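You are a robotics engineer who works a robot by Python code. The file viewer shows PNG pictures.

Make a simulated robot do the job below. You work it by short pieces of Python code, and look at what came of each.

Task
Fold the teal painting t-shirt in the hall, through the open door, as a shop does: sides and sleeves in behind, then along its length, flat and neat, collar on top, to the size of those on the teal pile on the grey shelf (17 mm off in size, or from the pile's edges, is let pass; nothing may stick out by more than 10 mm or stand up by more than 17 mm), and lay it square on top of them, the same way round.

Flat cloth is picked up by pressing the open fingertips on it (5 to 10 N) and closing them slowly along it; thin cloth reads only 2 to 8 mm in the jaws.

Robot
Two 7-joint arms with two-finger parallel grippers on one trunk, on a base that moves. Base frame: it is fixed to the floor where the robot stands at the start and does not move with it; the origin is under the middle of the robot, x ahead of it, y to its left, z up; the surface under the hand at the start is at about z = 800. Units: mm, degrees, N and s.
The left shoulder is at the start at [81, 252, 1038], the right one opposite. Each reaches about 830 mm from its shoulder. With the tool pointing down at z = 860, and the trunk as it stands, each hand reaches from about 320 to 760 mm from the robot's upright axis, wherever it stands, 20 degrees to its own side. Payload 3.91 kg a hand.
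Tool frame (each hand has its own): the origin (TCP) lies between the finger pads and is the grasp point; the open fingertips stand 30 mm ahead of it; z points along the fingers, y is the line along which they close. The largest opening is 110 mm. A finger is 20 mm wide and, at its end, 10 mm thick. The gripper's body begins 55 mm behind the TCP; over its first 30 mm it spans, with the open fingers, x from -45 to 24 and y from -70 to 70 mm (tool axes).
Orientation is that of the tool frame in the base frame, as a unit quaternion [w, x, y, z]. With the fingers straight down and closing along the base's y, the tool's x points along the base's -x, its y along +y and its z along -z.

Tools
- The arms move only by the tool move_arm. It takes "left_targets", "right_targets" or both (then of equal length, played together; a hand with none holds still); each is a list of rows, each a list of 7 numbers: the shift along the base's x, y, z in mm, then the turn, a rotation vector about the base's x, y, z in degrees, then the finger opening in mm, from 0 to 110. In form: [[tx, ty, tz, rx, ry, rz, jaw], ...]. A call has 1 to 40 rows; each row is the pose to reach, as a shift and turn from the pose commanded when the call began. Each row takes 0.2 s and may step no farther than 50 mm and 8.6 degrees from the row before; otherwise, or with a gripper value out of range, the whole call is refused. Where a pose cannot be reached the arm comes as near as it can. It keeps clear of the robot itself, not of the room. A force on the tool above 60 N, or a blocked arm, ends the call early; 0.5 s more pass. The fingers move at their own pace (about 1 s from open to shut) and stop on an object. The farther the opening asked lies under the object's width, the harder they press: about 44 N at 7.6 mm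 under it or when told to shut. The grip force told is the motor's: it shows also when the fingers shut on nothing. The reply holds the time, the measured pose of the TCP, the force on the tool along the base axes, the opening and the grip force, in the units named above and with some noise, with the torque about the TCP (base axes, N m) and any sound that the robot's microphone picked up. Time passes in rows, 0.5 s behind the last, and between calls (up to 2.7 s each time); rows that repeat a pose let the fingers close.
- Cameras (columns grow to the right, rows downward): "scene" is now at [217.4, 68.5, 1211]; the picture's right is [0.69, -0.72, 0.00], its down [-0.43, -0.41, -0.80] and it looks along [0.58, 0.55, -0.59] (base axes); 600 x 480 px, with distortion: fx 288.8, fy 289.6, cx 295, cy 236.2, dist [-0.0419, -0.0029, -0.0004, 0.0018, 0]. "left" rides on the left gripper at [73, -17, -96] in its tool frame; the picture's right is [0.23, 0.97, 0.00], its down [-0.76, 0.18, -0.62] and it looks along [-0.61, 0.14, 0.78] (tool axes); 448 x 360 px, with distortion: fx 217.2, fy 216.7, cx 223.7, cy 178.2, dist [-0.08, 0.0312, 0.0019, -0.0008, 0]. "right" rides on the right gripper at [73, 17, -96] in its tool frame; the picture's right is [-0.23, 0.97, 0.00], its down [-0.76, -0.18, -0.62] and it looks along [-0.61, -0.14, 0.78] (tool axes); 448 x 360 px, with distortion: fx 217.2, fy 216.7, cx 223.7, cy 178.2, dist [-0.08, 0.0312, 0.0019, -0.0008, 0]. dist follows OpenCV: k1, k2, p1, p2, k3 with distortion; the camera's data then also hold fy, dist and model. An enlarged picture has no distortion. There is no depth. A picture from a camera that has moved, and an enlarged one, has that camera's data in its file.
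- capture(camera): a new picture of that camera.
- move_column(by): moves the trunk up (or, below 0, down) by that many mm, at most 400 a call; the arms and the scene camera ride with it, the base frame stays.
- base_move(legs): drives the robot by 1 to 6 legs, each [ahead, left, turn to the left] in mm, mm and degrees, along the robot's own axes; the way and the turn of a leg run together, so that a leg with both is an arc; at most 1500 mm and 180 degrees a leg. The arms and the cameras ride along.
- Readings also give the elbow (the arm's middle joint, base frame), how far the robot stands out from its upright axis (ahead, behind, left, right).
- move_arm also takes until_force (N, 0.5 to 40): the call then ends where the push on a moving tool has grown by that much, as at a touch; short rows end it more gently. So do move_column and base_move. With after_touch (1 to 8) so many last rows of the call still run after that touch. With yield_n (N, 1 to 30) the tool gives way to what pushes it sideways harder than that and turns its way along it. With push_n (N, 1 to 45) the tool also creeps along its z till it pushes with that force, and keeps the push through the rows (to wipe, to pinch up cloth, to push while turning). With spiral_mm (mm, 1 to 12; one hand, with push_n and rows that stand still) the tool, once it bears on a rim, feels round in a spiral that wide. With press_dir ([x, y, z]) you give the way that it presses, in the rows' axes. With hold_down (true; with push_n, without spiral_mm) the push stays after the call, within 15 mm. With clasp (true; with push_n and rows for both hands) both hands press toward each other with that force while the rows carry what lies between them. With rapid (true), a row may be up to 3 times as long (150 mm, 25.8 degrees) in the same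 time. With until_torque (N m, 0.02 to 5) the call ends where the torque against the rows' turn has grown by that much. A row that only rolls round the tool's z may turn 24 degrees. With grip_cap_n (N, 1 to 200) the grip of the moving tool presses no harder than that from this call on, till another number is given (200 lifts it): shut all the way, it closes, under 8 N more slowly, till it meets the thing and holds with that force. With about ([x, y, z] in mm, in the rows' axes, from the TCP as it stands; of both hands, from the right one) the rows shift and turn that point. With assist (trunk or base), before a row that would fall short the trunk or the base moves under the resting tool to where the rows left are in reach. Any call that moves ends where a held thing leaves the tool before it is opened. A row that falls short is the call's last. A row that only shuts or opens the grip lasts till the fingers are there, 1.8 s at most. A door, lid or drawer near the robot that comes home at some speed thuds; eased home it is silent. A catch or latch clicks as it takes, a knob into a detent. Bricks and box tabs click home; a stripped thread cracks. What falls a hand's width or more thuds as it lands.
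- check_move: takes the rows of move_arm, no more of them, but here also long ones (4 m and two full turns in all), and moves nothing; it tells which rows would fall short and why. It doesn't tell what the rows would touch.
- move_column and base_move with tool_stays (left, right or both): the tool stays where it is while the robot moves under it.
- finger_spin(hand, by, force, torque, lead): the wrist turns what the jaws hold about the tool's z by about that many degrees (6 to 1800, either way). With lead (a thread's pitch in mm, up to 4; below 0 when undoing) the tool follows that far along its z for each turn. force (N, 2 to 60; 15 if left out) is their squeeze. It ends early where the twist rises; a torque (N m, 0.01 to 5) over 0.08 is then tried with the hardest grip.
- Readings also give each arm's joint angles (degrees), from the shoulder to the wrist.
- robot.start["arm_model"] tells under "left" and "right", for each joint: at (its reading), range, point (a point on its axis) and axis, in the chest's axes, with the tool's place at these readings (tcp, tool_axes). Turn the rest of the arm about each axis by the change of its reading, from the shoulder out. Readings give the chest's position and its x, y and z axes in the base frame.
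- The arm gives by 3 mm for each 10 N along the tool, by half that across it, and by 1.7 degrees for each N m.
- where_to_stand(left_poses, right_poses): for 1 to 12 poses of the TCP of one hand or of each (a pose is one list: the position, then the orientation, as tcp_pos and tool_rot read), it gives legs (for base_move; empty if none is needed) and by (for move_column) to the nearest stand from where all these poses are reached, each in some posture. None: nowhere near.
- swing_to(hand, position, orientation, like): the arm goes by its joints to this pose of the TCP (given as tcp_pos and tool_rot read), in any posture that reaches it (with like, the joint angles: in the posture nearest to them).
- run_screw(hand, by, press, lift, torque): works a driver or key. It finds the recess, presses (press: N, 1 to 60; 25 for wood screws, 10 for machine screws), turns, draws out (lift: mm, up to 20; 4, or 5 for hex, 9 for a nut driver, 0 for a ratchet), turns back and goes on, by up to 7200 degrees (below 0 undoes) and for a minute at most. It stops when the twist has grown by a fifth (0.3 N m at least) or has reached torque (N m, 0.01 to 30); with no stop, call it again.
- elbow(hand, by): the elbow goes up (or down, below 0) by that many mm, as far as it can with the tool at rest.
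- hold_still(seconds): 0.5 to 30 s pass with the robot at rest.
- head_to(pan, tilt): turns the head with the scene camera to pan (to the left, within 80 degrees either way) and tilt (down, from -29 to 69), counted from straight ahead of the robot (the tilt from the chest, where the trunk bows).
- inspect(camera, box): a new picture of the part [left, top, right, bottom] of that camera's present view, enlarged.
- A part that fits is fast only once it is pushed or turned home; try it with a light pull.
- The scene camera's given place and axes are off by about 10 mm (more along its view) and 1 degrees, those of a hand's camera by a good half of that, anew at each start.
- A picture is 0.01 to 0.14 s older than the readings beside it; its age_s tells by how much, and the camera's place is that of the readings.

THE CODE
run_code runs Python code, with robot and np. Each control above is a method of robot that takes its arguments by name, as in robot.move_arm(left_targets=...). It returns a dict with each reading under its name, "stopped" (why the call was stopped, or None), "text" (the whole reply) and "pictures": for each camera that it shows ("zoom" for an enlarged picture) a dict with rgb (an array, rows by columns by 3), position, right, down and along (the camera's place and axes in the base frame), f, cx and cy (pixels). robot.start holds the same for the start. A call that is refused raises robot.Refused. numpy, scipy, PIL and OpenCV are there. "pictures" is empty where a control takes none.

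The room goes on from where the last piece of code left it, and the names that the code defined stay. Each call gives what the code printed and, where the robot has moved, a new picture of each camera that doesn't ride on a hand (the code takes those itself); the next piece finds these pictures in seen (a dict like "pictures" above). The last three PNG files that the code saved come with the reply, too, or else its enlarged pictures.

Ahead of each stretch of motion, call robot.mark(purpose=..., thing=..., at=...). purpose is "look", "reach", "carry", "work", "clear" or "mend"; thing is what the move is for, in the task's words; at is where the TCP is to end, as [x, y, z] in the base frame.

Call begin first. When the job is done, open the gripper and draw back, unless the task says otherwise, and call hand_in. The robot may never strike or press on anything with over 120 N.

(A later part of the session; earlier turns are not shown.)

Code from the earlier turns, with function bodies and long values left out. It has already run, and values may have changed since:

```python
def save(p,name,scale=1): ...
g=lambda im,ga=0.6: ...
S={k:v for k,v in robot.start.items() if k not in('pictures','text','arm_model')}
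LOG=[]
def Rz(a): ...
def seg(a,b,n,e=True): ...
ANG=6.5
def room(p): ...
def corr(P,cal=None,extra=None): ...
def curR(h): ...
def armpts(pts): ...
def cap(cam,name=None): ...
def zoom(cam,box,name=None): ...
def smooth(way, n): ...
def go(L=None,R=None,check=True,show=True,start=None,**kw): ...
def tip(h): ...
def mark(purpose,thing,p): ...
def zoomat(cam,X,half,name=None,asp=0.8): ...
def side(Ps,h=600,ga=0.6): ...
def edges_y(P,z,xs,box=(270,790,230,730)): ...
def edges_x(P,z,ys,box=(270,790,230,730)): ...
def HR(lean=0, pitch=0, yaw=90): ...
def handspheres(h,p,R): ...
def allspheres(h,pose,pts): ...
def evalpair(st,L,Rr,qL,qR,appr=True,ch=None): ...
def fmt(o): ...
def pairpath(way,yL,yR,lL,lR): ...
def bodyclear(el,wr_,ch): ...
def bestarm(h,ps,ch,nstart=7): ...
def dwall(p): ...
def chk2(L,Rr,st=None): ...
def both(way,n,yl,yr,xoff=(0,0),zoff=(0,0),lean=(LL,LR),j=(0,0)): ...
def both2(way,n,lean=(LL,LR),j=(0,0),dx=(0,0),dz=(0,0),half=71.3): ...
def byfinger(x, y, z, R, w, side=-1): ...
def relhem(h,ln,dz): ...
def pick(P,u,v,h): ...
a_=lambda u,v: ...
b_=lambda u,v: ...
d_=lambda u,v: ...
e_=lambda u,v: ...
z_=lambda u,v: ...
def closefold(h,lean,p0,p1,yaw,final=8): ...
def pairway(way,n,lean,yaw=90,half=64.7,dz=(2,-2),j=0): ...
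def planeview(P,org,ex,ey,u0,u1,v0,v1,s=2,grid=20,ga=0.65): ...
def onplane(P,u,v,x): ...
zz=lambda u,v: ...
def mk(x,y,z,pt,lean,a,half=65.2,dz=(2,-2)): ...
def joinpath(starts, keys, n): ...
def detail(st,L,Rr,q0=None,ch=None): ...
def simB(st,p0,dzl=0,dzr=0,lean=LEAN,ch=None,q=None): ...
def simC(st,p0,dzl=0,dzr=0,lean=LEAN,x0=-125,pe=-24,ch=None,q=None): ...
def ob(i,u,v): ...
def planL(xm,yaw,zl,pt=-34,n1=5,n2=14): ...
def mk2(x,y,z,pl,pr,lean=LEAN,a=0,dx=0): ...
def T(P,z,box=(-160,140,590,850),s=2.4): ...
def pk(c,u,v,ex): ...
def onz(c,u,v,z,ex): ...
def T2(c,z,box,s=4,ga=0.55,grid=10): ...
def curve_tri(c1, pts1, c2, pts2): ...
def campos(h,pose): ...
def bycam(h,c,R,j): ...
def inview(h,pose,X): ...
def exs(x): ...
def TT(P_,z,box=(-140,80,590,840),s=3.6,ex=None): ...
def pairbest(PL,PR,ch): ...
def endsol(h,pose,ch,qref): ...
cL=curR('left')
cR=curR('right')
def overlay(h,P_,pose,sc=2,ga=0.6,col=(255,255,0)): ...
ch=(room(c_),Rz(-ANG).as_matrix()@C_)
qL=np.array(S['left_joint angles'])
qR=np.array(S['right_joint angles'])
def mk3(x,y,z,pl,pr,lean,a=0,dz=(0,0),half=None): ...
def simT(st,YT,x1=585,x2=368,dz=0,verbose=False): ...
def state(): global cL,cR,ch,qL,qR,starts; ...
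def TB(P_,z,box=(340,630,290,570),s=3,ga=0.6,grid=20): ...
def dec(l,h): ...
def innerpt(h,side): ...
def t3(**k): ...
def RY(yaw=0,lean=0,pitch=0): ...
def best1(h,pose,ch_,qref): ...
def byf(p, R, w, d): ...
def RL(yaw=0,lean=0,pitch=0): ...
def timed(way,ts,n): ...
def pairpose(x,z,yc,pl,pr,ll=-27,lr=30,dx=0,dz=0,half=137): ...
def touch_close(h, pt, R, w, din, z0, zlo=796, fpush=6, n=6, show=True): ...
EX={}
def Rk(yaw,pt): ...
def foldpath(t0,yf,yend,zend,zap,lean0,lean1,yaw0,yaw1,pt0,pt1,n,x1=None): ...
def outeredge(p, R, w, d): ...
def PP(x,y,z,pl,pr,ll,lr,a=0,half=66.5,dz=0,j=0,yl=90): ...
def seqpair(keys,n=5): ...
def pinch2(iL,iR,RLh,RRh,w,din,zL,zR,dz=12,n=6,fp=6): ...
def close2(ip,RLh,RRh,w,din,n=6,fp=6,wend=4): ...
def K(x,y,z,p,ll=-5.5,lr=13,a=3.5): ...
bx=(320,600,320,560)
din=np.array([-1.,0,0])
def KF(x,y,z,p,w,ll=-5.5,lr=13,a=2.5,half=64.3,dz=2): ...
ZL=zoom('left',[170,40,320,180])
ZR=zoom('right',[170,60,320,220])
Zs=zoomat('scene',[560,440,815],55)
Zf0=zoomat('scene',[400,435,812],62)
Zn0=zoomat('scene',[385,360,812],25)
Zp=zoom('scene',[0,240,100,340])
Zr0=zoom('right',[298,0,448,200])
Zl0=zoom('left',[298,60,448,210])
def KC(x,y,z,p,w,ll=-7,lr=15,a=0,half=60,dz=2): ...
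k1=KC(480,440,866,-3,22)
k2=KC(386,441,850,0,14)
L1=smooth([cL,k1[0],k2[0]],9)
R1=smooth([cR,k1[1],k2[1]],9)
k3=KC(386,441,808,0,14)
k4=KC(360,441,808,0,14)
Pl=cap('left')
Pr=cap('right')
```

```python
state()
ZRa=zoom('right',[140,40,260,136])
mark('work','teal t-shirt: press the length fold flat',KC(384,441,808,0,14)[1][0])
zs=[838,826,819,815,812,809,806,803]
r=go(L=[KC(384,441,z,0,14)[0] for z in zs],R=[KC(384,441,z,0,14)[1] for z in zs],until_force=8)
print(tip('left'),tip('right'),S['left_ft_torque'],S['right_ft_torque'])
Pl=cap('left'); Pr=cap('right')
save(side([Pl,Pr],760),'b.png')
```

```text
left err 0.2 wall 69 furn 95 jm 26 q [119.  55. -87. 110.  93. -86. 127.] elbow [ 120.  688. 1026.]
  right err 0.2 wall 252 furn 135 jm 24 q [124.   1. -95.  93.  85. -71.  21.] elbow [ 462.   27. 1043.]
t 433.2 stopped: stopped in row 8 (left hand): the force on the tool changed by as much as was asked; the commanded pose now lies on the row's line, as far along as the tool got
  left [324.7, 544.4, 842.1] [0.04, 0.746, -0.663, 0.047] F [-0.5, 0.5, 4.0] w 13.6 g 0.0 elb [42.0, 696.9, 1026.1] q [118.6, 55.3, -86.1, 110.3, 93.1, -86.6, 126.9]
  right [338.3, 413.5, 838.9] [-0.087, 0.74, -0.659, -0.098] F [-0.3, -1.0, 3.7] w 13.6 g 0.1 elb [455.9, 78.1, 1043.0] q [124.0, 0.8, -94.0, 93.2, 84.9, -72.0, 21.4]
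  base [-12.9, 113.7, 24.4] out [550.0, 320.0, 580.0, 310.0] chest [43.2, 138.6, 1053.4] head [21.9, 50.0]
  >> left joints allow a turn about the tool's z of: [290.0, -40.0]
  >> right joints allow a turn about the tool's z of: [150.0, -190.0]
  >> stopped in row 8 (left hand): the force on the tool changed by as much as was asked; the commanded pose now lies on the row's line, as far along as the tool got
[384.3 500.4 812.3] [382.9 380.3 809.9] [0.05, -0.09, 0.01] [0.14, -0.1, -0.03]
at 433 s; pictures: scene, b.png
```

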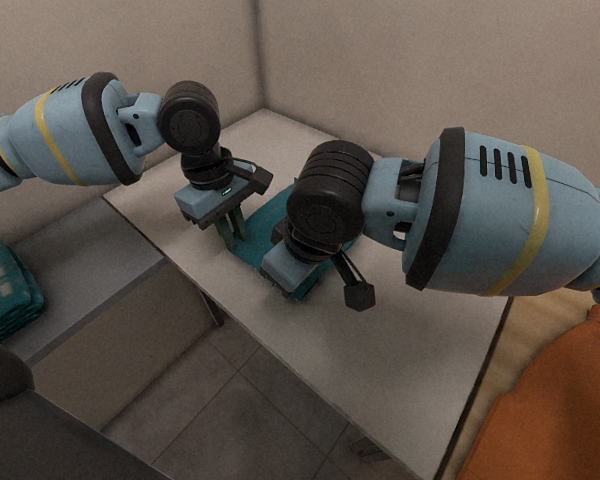

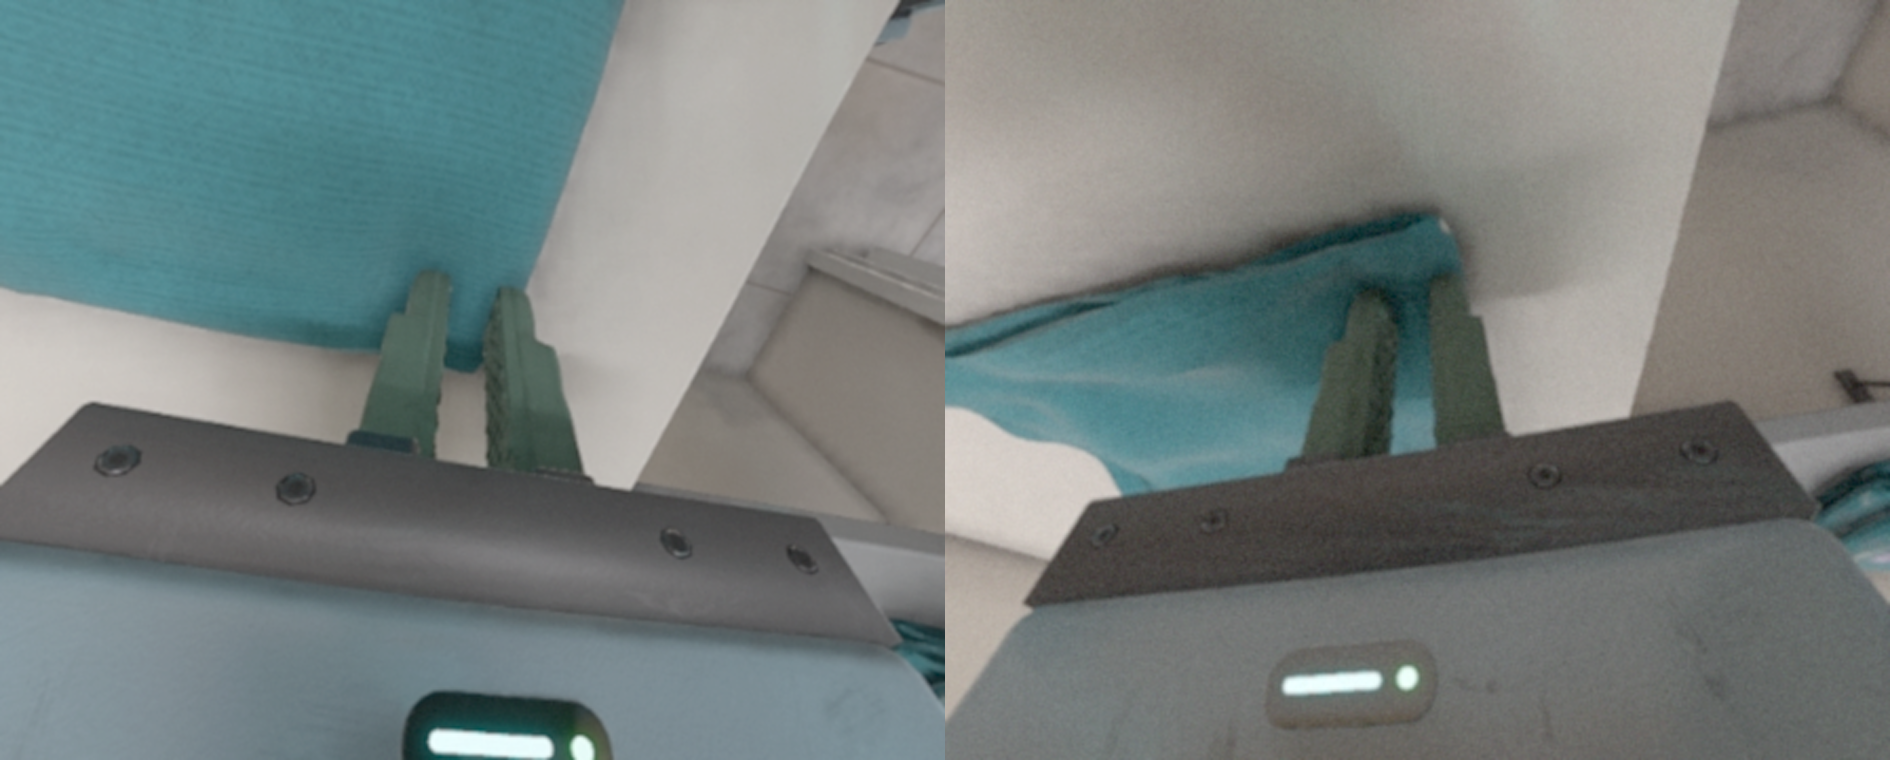

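```python
state()
sh=lambda c,dx,dz=0,j=None:(c[0]+np.array([dx,0,dz]),c[1],c[2] if j is None else j)
mark('work','teal t-shirt: press the fold and draw the packet into reach',cR[0]+[-25,0,0])
ds=[0,0,-3,-8,-14,-20,-24,-25]
r=go(L=[sh(cL,d,0,14) for d in ds],R=[sh(cR,d,0,14) for d in ds],check=False,push_n=7)
state()
k2=KC(361,441,850,0,14)
mark('clear','teal t-shirt',k2[1][0])
r=go(L=seg(cL,k2[0],4),R=seg(cR,k2[1],4))
Pl1=cap('left'); Pr1=cap('right'); ZRb=zoom('right',[140,40,260,136])
save(side([Pl1,Pr1],760),'b.png'); save(side([ZRa,ZRb],760),'a.png')
save(np.hstack([TB(Z,812,box=bx,s=2.7) for Z in(Pl1,Pr1)]),'c.png')
```

```text
t 435.1 stopped: None
  left [301.0, 541.2, 841.0] [0.039, 0.745, -0.664, 0.049] F [1.0, -0.2, 6.2] w 13.6 g 0.9 elb [21.0, 702.0, 1026.1] q [117.8, 59.0, -85.5, 115.6, 92.7, -86.1, 128.4]
  right [315.7, 411.1, 838.3] [-0.091, 0.739, -0.661, -0.098] F [1.1, -0.8, 6.9] w 13.6 g 0.0 elb [452.9, 84.0, 1043.2] q [123.9, -0.3, -94.1, 96.2, 83.2, -72.2, 26.0]
  base [-12.9, 113.7, 24.4] out [530.0, 320.0, 590.0, 310.0] chest [43.3, 138.5, 1053.5] head [21.9, 50.0]
  >> left joints allow a turn about the tool's z of: [300.0, -40.0]
  >> right joints allow a turn about the tool's z of: [150.0, -190.0]
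  left err 0.2 wall 62 furn 97 jm 24 q [122.  59. -83. 115.  97. -91. 129.] elbow [ 103.  694. 1041.]
  right err 0.2 wall 255 furn 146 jm 23 q [127.  -0. -90.  96.  88. -75.  25.] elbow [ 458.   31. 1065.]
t 436.3 stopped: None
  left [299.8, 542.1, 879.0] [0.04, 0.744, -0.666, 0.042] F [-0.2, -0.2, 0.2] w 13.6 g 0.0 elb [22.7, 702.0, 1037.9] q [121.2, 58.6, -82.8, 115.4, 96.6, -91.3, 128.8]
  right [315.3, 411.9, 876.4] [-0.082, 0.743, -0.657, -0.098] F [-0.9, -1.3, 0.1] w 13.6 g 0.0 elb [451.8, 83.9, 1060.8] q [126.6, -0.4, -90.1, 95.6, 87.5, -76.0, 24.3]
  base [-12.9, 113.7, 24.4] out [530.0, 320.0, 590.0, 310.0] chest [43.6, 139.0, 1053.4] head [21.9, 50.0]
  >> left joints allow a turn about the tool's z of: [300.0, -40.0]
  >> right joints allow a turn about the tool's z of: [150.0, -190.0]
at 436 s; pictures: scene, b.png, a.png, c.png
```

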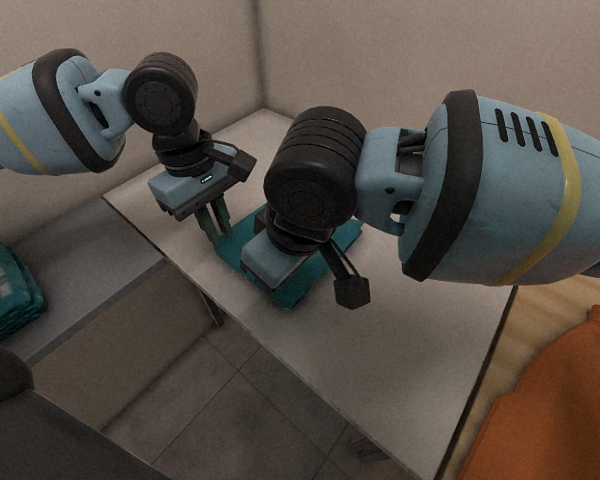

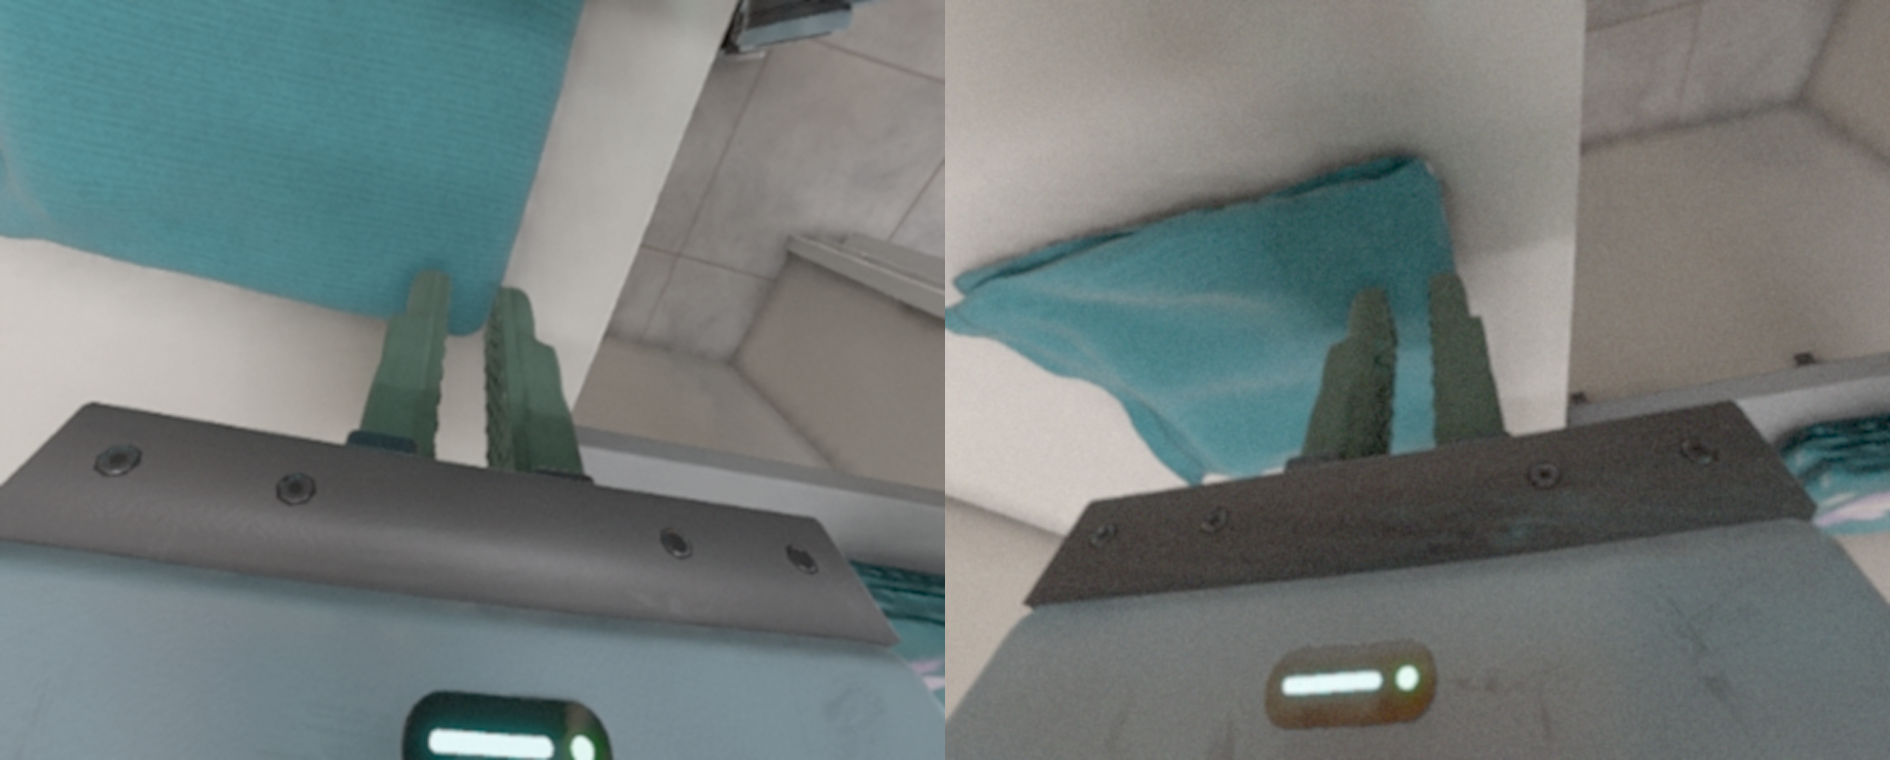

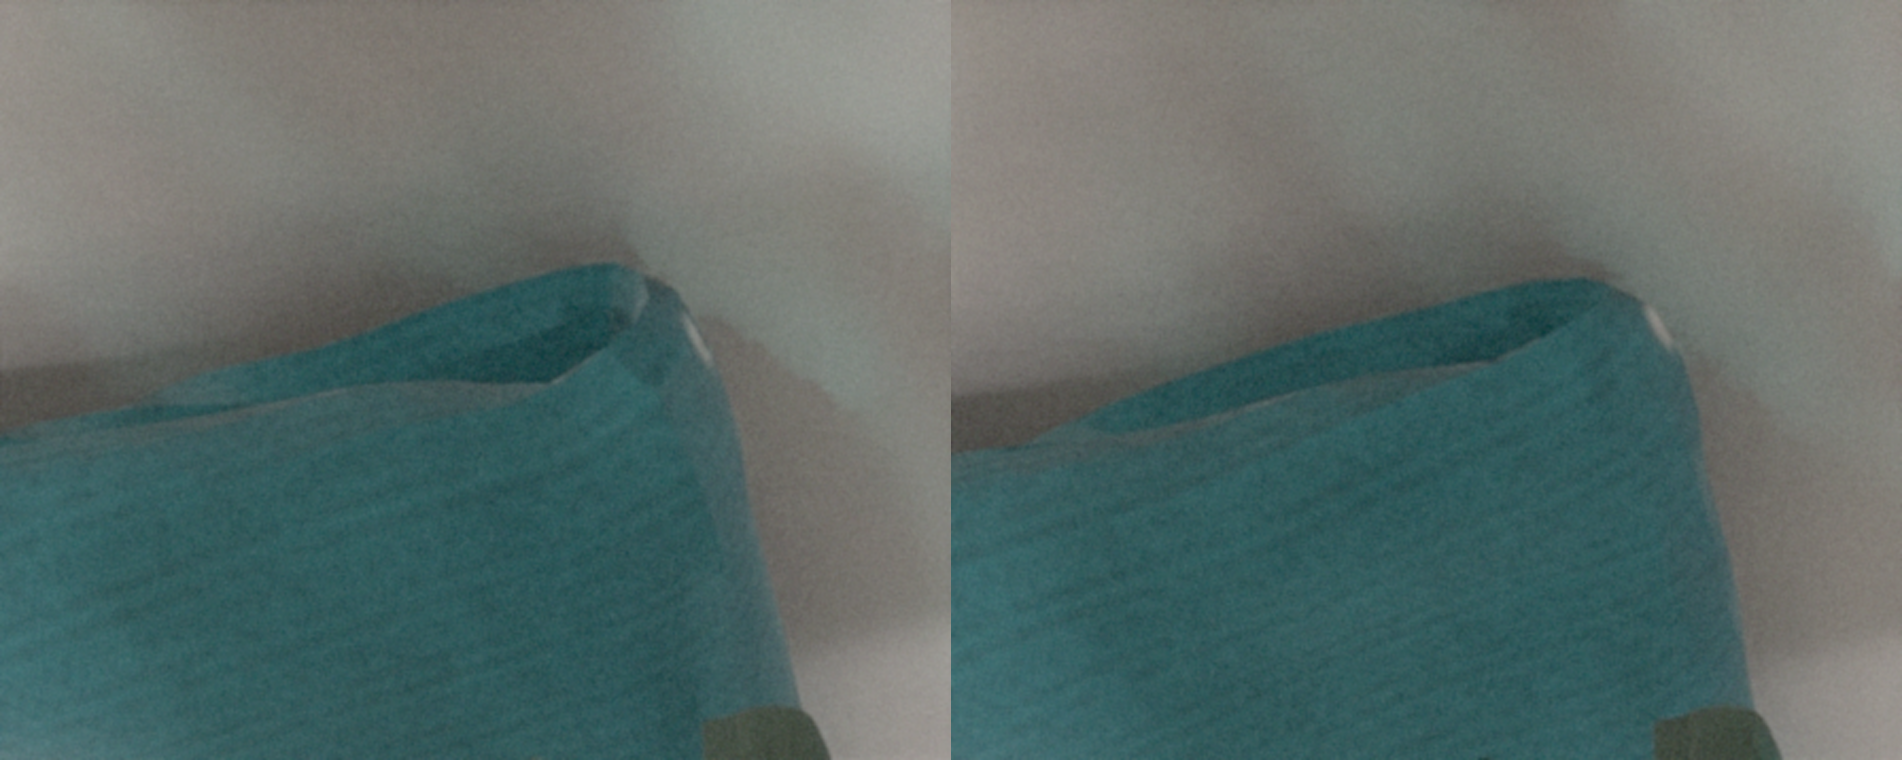

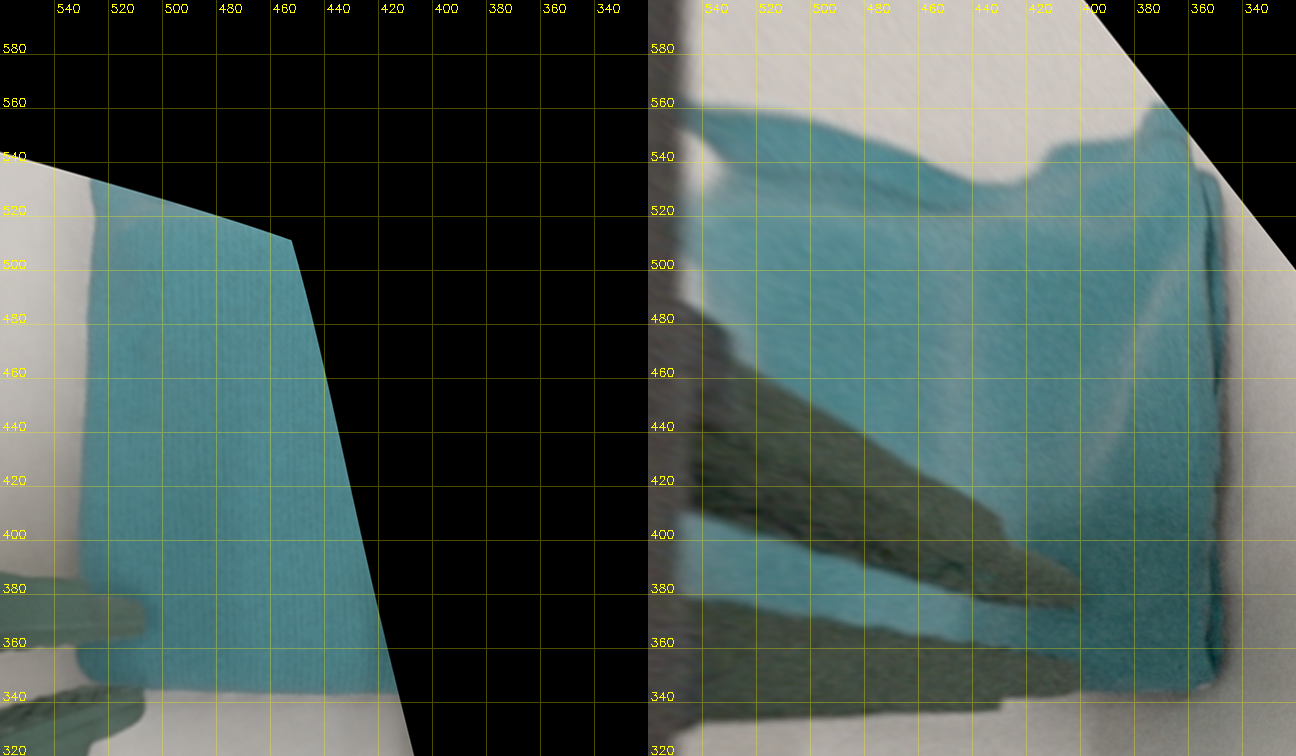

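```python
state()
iL=np.array([517,508.]); iR=np.array([522,370.]); lL,lR=-4,10.5
def PF(zL,zR,p,w,j=None,aL=0,aR=0):
    a=byf([*iL,zL],Rz(aL)*HR(lL,p),w,din); b=byf([*iR,zR],Rz(aR)*HR(lR,p),w,din)
    return ((a[0],a[1],w if j is None else j),(b[0],b[1],w if j is None else j))
k2=PF(848,846,-10,46); k1=KC(450,440,864,-5,30,-5.5,13,0,65)
L1=smooth([cL,k1[0],k2[0]],9); R1=smooth([cR,k1[1],k2[1]],9)
print(fmt(evalpair(None,L1,R1,qL,qR,False,ch)))
for p,w in((-10,46),(-16,26),(-22,15),(-28,8),(-35,8)):
    k=PF(811,809,p,w); print(p,w,fmt(evalpair(None,L1+[k[0]],R1+[k[1]],qL,qR,False,ch)),chk2([k[0]],[k[1]])[:50])
mark('reach','teal t-shirt: its open end at the shoulders',PF(811,809,-10,46)[1][0])
r=go(L=L1,R=R1)
Pl2=cap('left'); Pr2=cap('right'); Z1=zoomat('scene',[445,440,810],100)
k=PF(811,809,-10,46)
save(np.hstack([overlay('left',Pl2,k[0]),overlay('right',Pr2,k[1])]),'b.png')
save(g(Z1['rgb']),'a.png',1.7)
save(np.hstack([TB(Z,812,box=bx,s=2.7) for Z in(Z1,Pl2,Pr2)]),'c.png')
for c in(Pl2,Pr2): print(np.round(room(corr(c)['position'])))
```

```text
l err 0 jm 14 wall 67 furn 109 body 200 | r err 0 jm 19 wall 142 furn 156 body 135 | pair 14
-10 46 l err 0 jm 14 wall 67 furn 109 body 200 | r err 0 jm 19 wall 142 furn 128 body 135 | pair 14 every row is in reach
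-16 26 l err 0 jm 12 wall 67 furn 109 body 193 | r err 0 jm 17 wall 130 furn 123 body 135 | pair 14 every row is in reach
-22 15 l err 0 jm 6 wall 67 furn 109 body 180 | r err 0 jm 14 wall 114 furn 118 body 135 | pair 14 every row is in reach
-28 8 l err 1 jm 1 wall 67 furn 109 body 155 | r err 0 jm 6 wall 97 furn 115 body 127 | pair 14 every row is in reach
-35 8 l err 21 jm 1 wall 67 furn 109 body 155 | r err 15 jm 4 wall 77 furn 107 body 122 | pair 14 left hand would fall short: row 1 (row 1: joint 6 
  left err 0.0 wall 67 furn 109 jm 14 q [ 124.   21.  -87.   53.   95. -101.  105.] elbow [ 272.  567. 1047.]
  right err 0.0 wall 142 furn 156 jm 19 q [123.  -4. -86.  48. 100. -86. -19.] elbow [ 451.   51. 1043.]
t 438.7 stopped: None
  left [484.1, 568.8, 873.1] [0.091, 0.746, -0.659, -0.031] F [-0.6, -0.4, 0.4] w 46.5 g 0.1 elb [206.9, 592.9, 1044.1] q [123.4, 21.3, -86.1, 52.6, 94.3, -101.9, 104.7]
  right [505.0, 424.0, 870.1] [0.003, 0.733, -0.669, -0.125] F [-0.4, -1.0, 0.5] w 46.5 g 0.1 elb [441.9, 101.1, 1039.0] q [122.4, -3.8, -85.0, 48.9, 98.5, -86.5, -18.2]
  base [-13.0, 113.7, 24.4] out [740.0, 320.0, 420.0, 310.0] chest [43.6, 139.0, 1053.5] head [21.9, 50.0]
  >> left joints allow a turn about the tool's z of: [270.0, -70.0]
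  >> right joints allow a turn about the tool's z of: [190.0, -150.0]
[577. 449. 970.]
[546. 272. 958.]
at 439 s; pictures: scene, b.png, a.png, c.png
```

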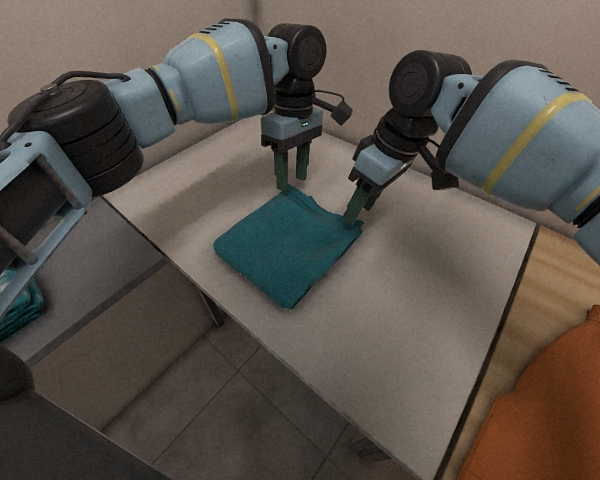

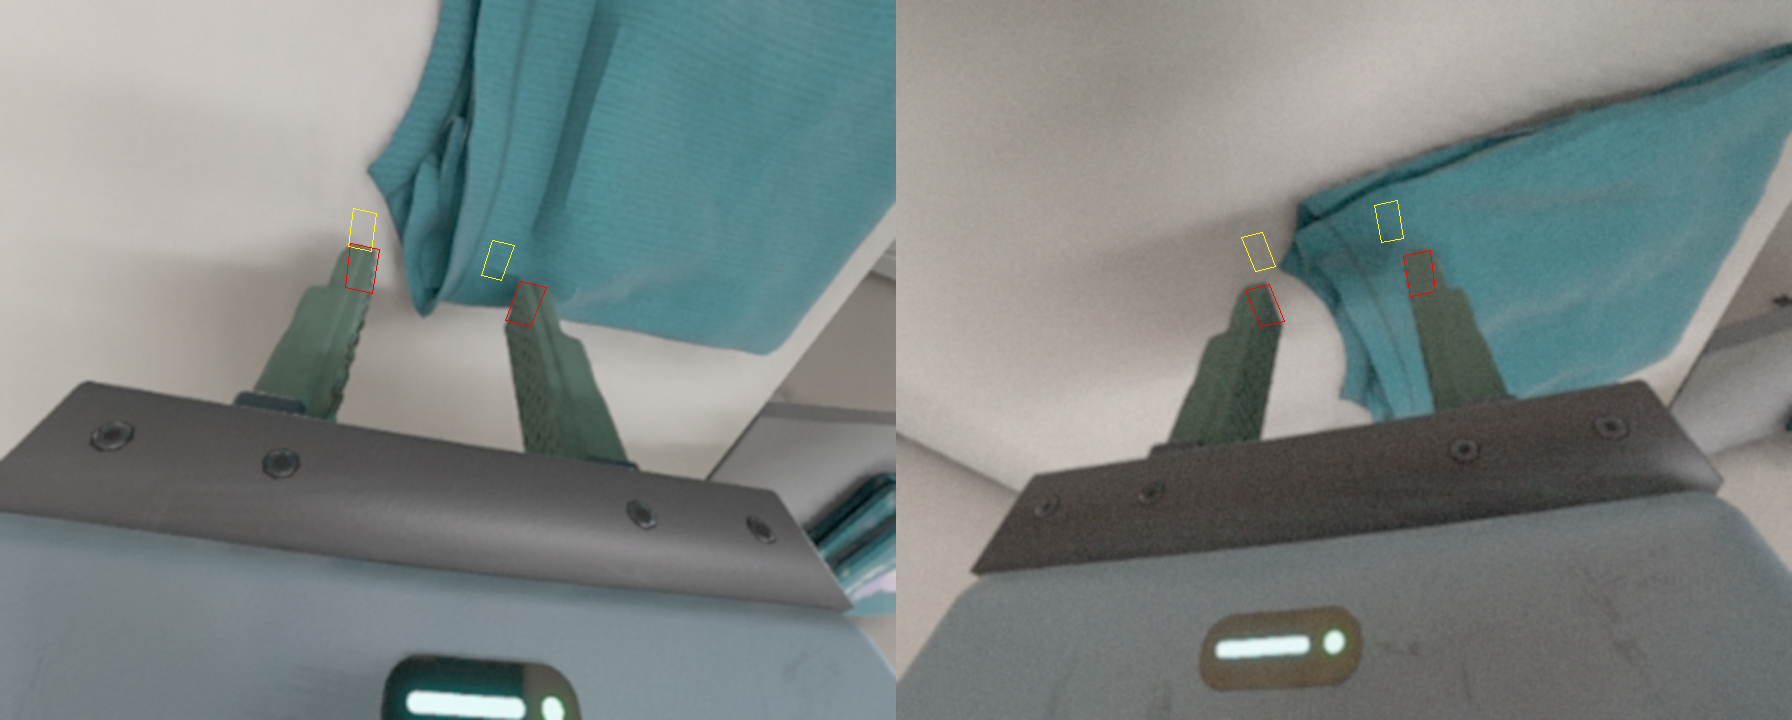

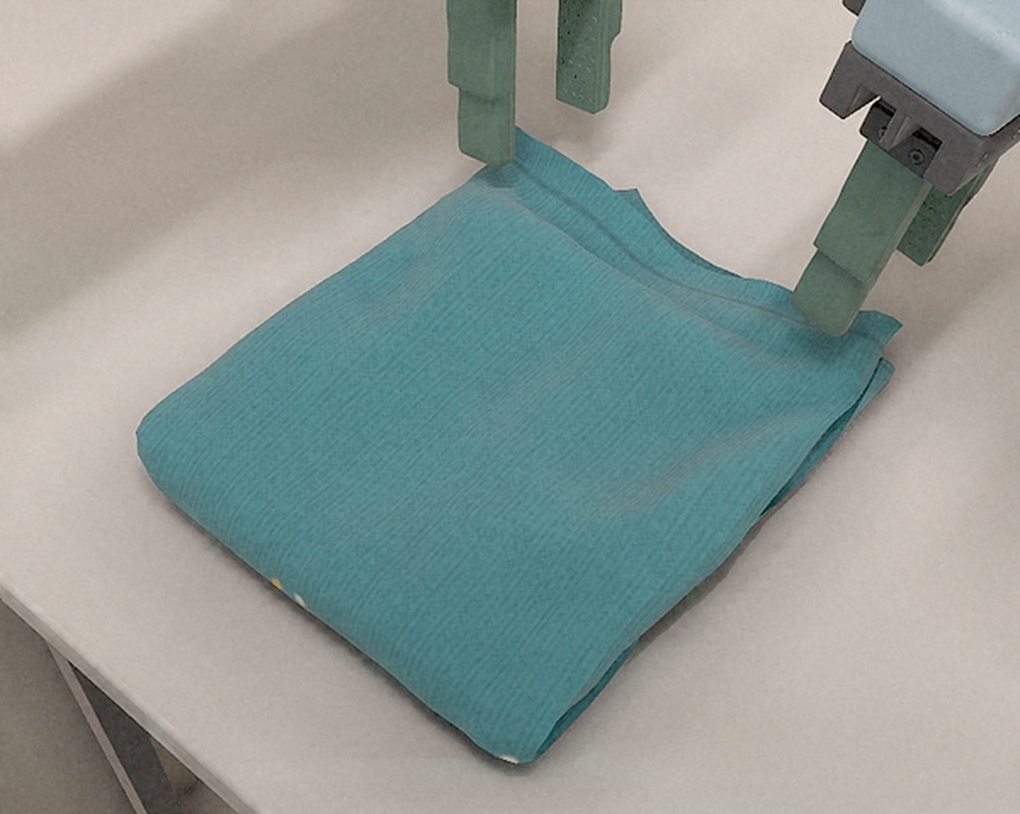

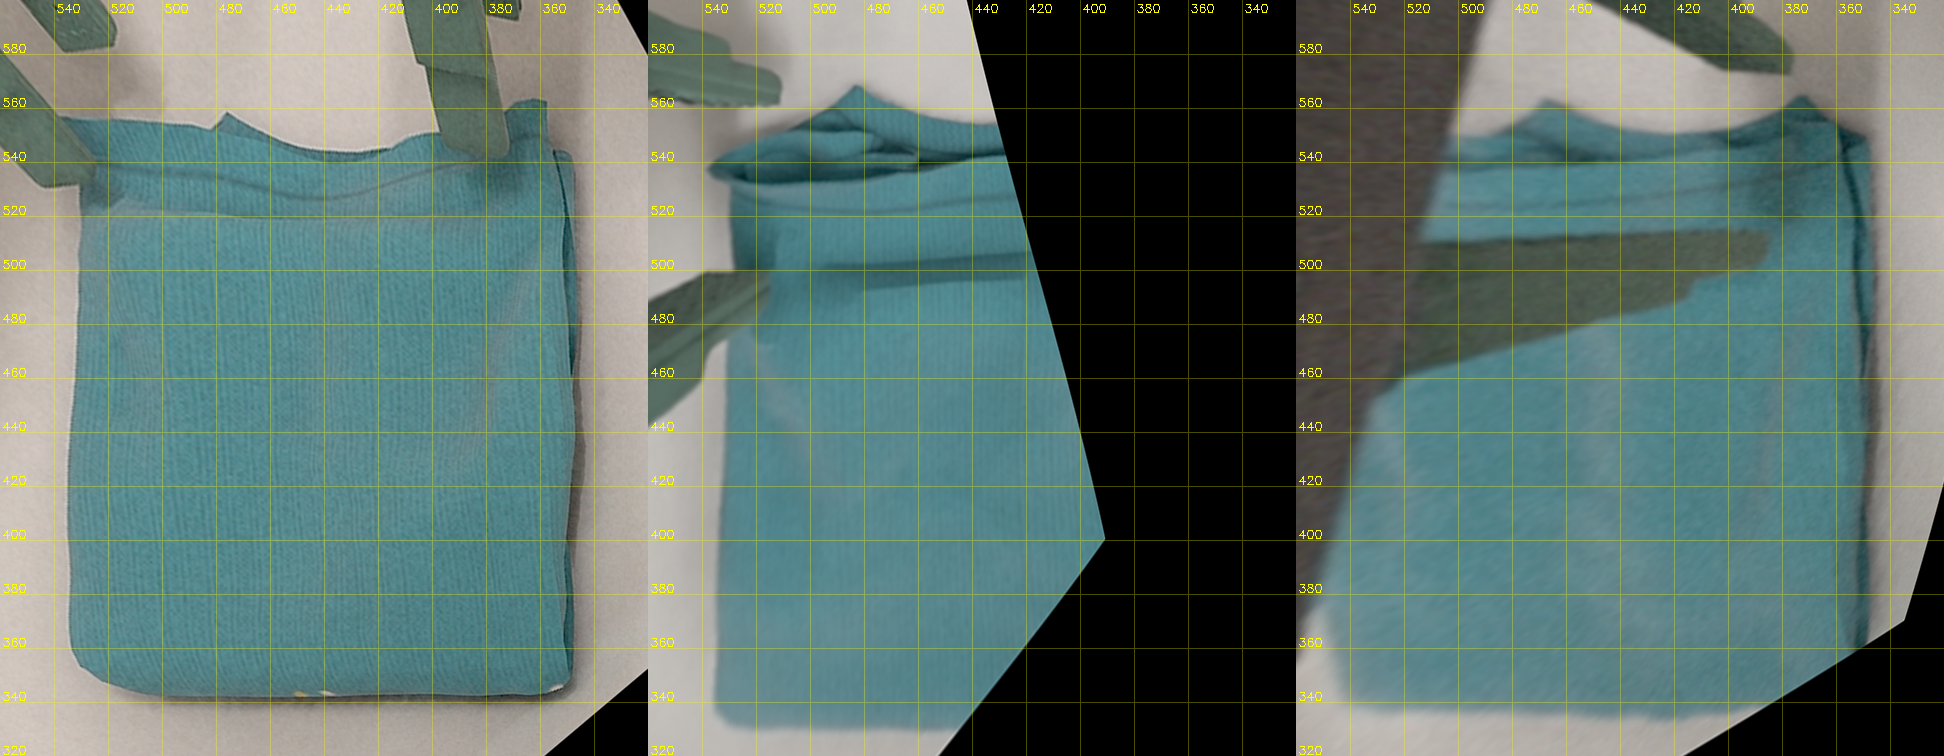

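```python
state()
T0={h:(np.array(S[h+'_wrist_force']),np.array(S[h+'_ft_torque'])) for h in('left','right')}; print(T0)
iL=np.array([517,508.]); iR=np.array([523,370.])
W0=47
ks=[PF(z+2.5,z,-10,W0) for z in(835,825,818)]
r=go(L=[k[0] for k in ks],R=[k[1] for k in ks],show=False)
ks=[PF(z+2.5,z,-10,W0) for z in(815,812,809,806,803)]
r=go(L=[k[0] for k in ks],R=[k[1] for k in ks],check=False,until_force=7)
def inner(h):
    p,Rc,wc=curR(h); ax=Rc.apply([0,1,0]); ax=ax*np.sign(np.dot(ax[:2],din[:2])); return tip(h)+ax*wc/2,tip(h)-ax*wc/2
for h in('left','right'):
    dF=Rz(-ANG).apply(np.array(S[h+'_wrist_force'])-T0[h][0]); dT=Rz(-ANG).apply(np.array(S[h+'_ft_torque'])-T0[h][1])
    print(h,np.round(inner(h),1),'dF',np.round(dF,1),'dT',np.round(dT,3),'tcp',np.round(curR(h)[0],1))
ZL=zoom('left',[150,70,300,190]); ZR=zoom('right',[150,70,300,190]); Zs=zoomat('scene',[535,440,812],55)
save(side([ZL,ZR],790),'a.png'); save(g(Zs['rgb']),'b.png',1.8)
```

```text
{'left': (array([-0.6, -0.4,  0.4]), array([ 0.1, -0.1,  0. ])), 'right': (array([-0.4, -1. ,  0.5]), array([ 0.1, -0.1, -0. ]))}
  left err 0.1 wall 146 furn 139 jm 14 q [121.  21. -87.  53.  93. -99. 104.] elbow [ 272.  566. 1031.]
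  right err 0.1 wall 140 furn 133 jm 19 q [120.  -4. -86.  48.  98. -84. -20.] elbow [ 450.   52. 1025.]
t 441.2 stopped: stopped in row 4 (left hand): the force on the tool changed by as much as was asked; the commanded pose now lies on the row's line, as far along as the tool got
  left [484.4, 569.1, 841.8] [0.086, 0.747, -0.659, -0.035] F [0.2, -0.3, 2.2] w 46.5 g 0.1 elb [207.0, 593.0, 1031.9] q [121.3, 21.2, -88.5, 52.9, 93.9, -98.3, 104.6]
  right [505.9, 424.7, 836.3] [0.003, 0.736, -0.666, -0.125] F [-0.6, -0.8, 1.1] w 46.5 g 0.1 elb [440.1, 103.0, 1025.0] q [119.9, -4.2, -87.7, 47.7, 98.6, -83.2, -20.1]
  base [-12.9, 113.7, 24.4] out [740.0, 320.0, 420.0, 310.0] chest [43.5, 138.8, 1053.7] head [21.9, 50.0]
  >> left joints allow a turn about the tool's z of: [270.0, -70.0]
  >> right joints allow a turn about the tool's z of: [190.0, -150.0]
  >> stopped in row 4 (left hand): the force on the tool changed by as much as was asked; the commanded pose now lies on the row's line, as far along as the tool got
left [[517.6 508.6 816.4]
 [563.4 508.9 808.3]] dF [0.8 0.  1.8] dT [0.  0.1 0. ] tcp [545.7 510.6 841.8]
right [[522.8 370.1 811.2]
 [568.6 370.2 803.3]] dF [-0.2  0.2  0.6] dT [-0.  0.  0.] tcp [550.7 364.7 836.3]
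at 441 s; pictures: scene, a.png, b.png
```

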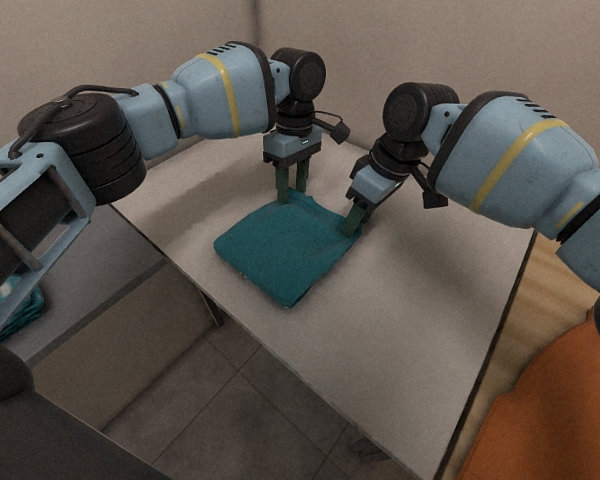

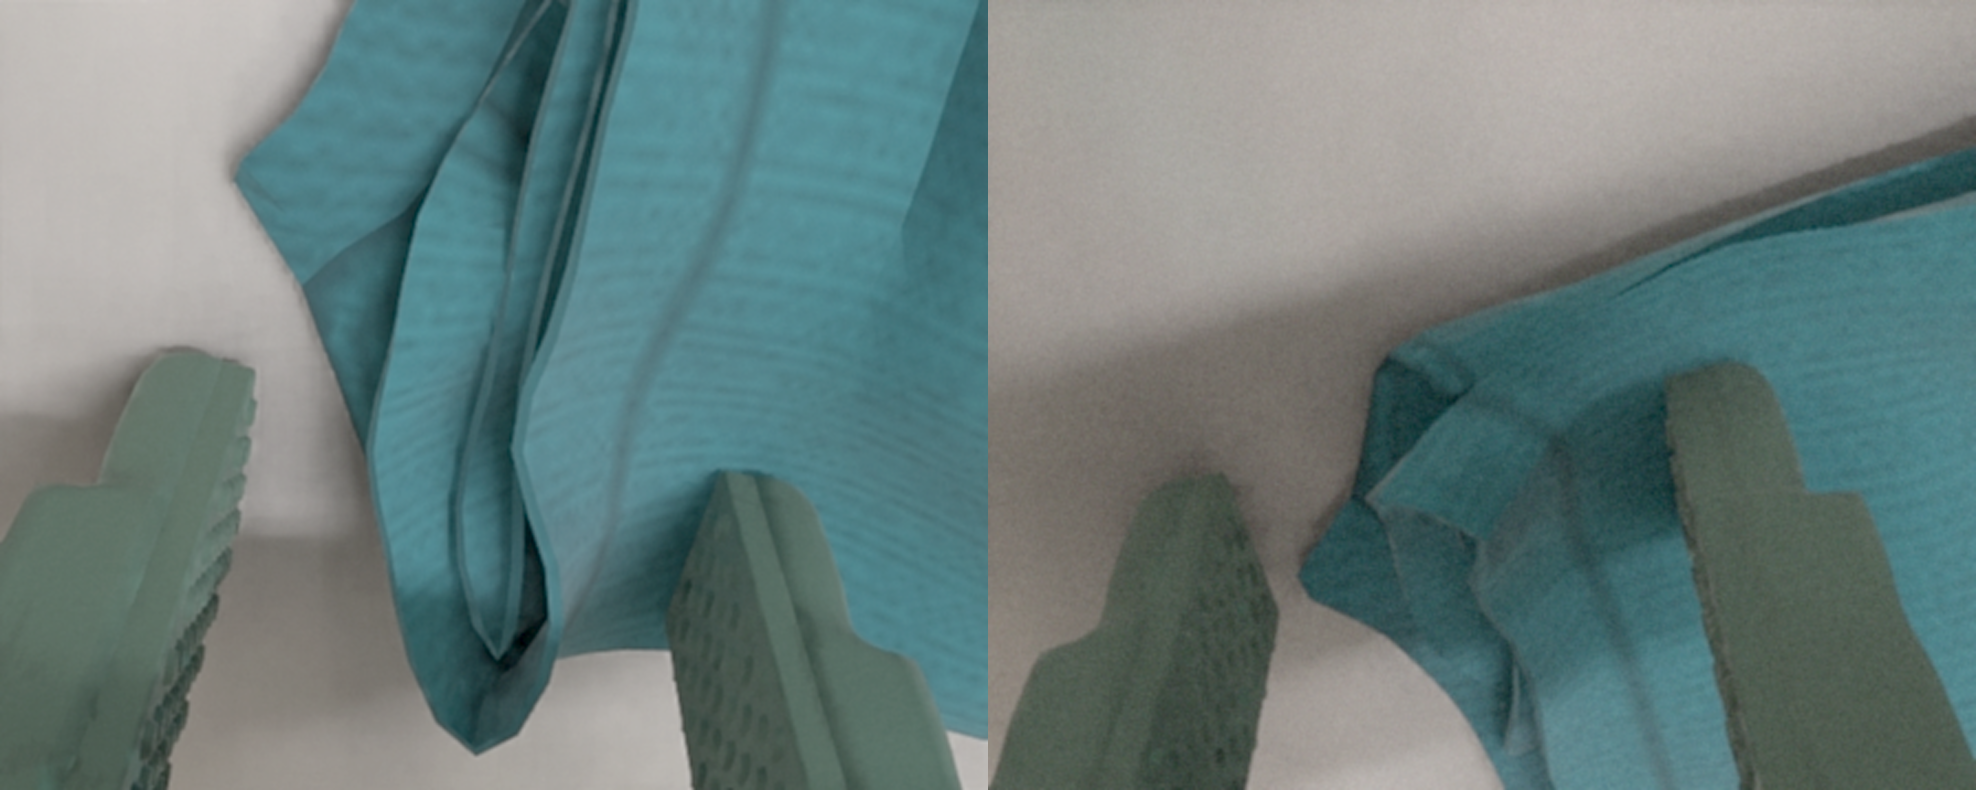

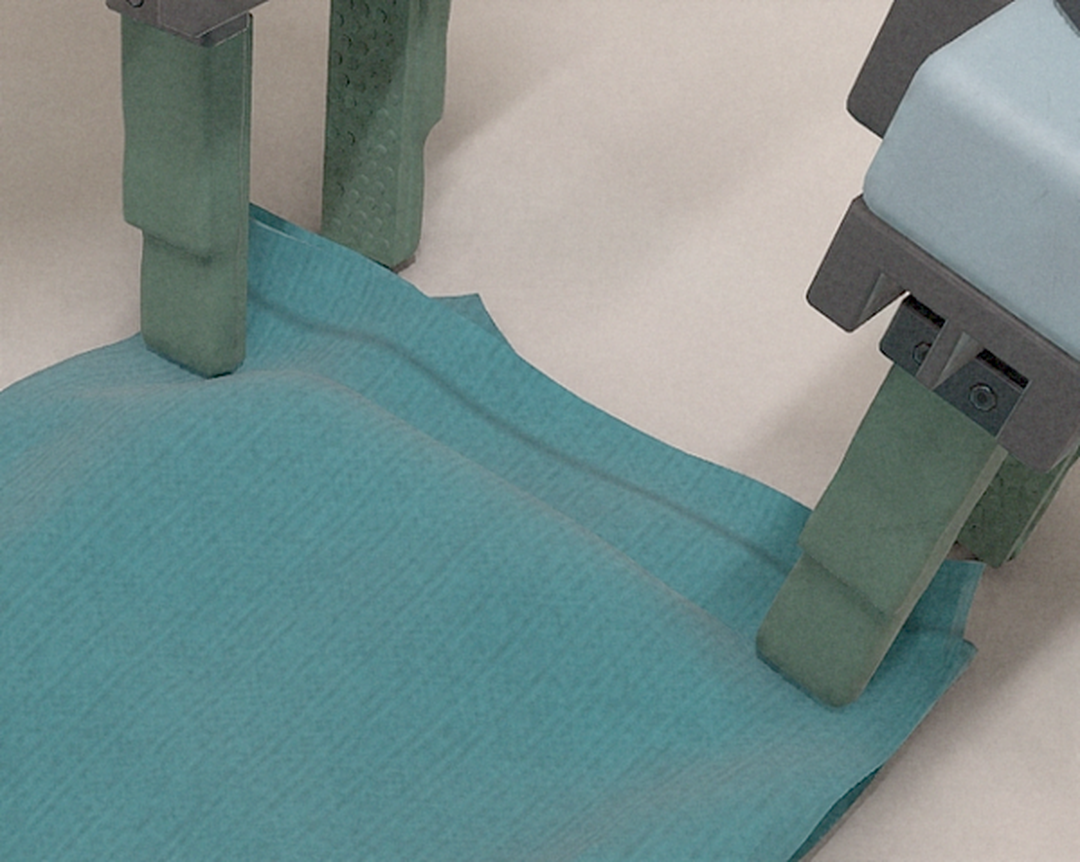

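```python
for l in LOG[-4:]:
    print(l['time_s'],[ (h,l[h+'_wrist_force'],l[h+'_ft_torque']) for h in('left','right')])
print(robot.capture(camera='left')['text'][:1500])
ZL=zoom('left',[160,105,235,165]); ZR=zoom('right',[160,115,235,175]); Zs=zoomat('scene',[560,505,802],20); Zs2=zoomat('scene',[565,368,802],20)
save(side([ZL,ZR],790),'a.png'); save(side([Zs,Zs2],790),'b.png')
```

```text
436.3 [('left', [-0.2, -0.2, 0.2], [0.05, -0.03, 0.0]), ('right', [-0.9, -1.3, 0.1], [0.18, -0.12, -0.05])]
438.7 [('left', [-0.6, -0.4, 0.4], [0.07, -0.1, 0.01]), ('right', [-0.4, -1.0, 0.5], [0.12, -0.08, -0.04])]
439.8 [('left', [-0.6, -0.3, 0.9], [0.05, -0.07, 0.01]), ('right', [-0.5, -0.8, 0.6], [0.1, -0.08, -0.03])]
441.2 [('left', [0.2, -0.3, 2.2], [0.08, -0.04, 0.01]), ('right', [-0.6, -0.8, 1.1], [0.08, -0.08, -0.03])]
taken
at 441 s; pictures: a.png, b.png
```

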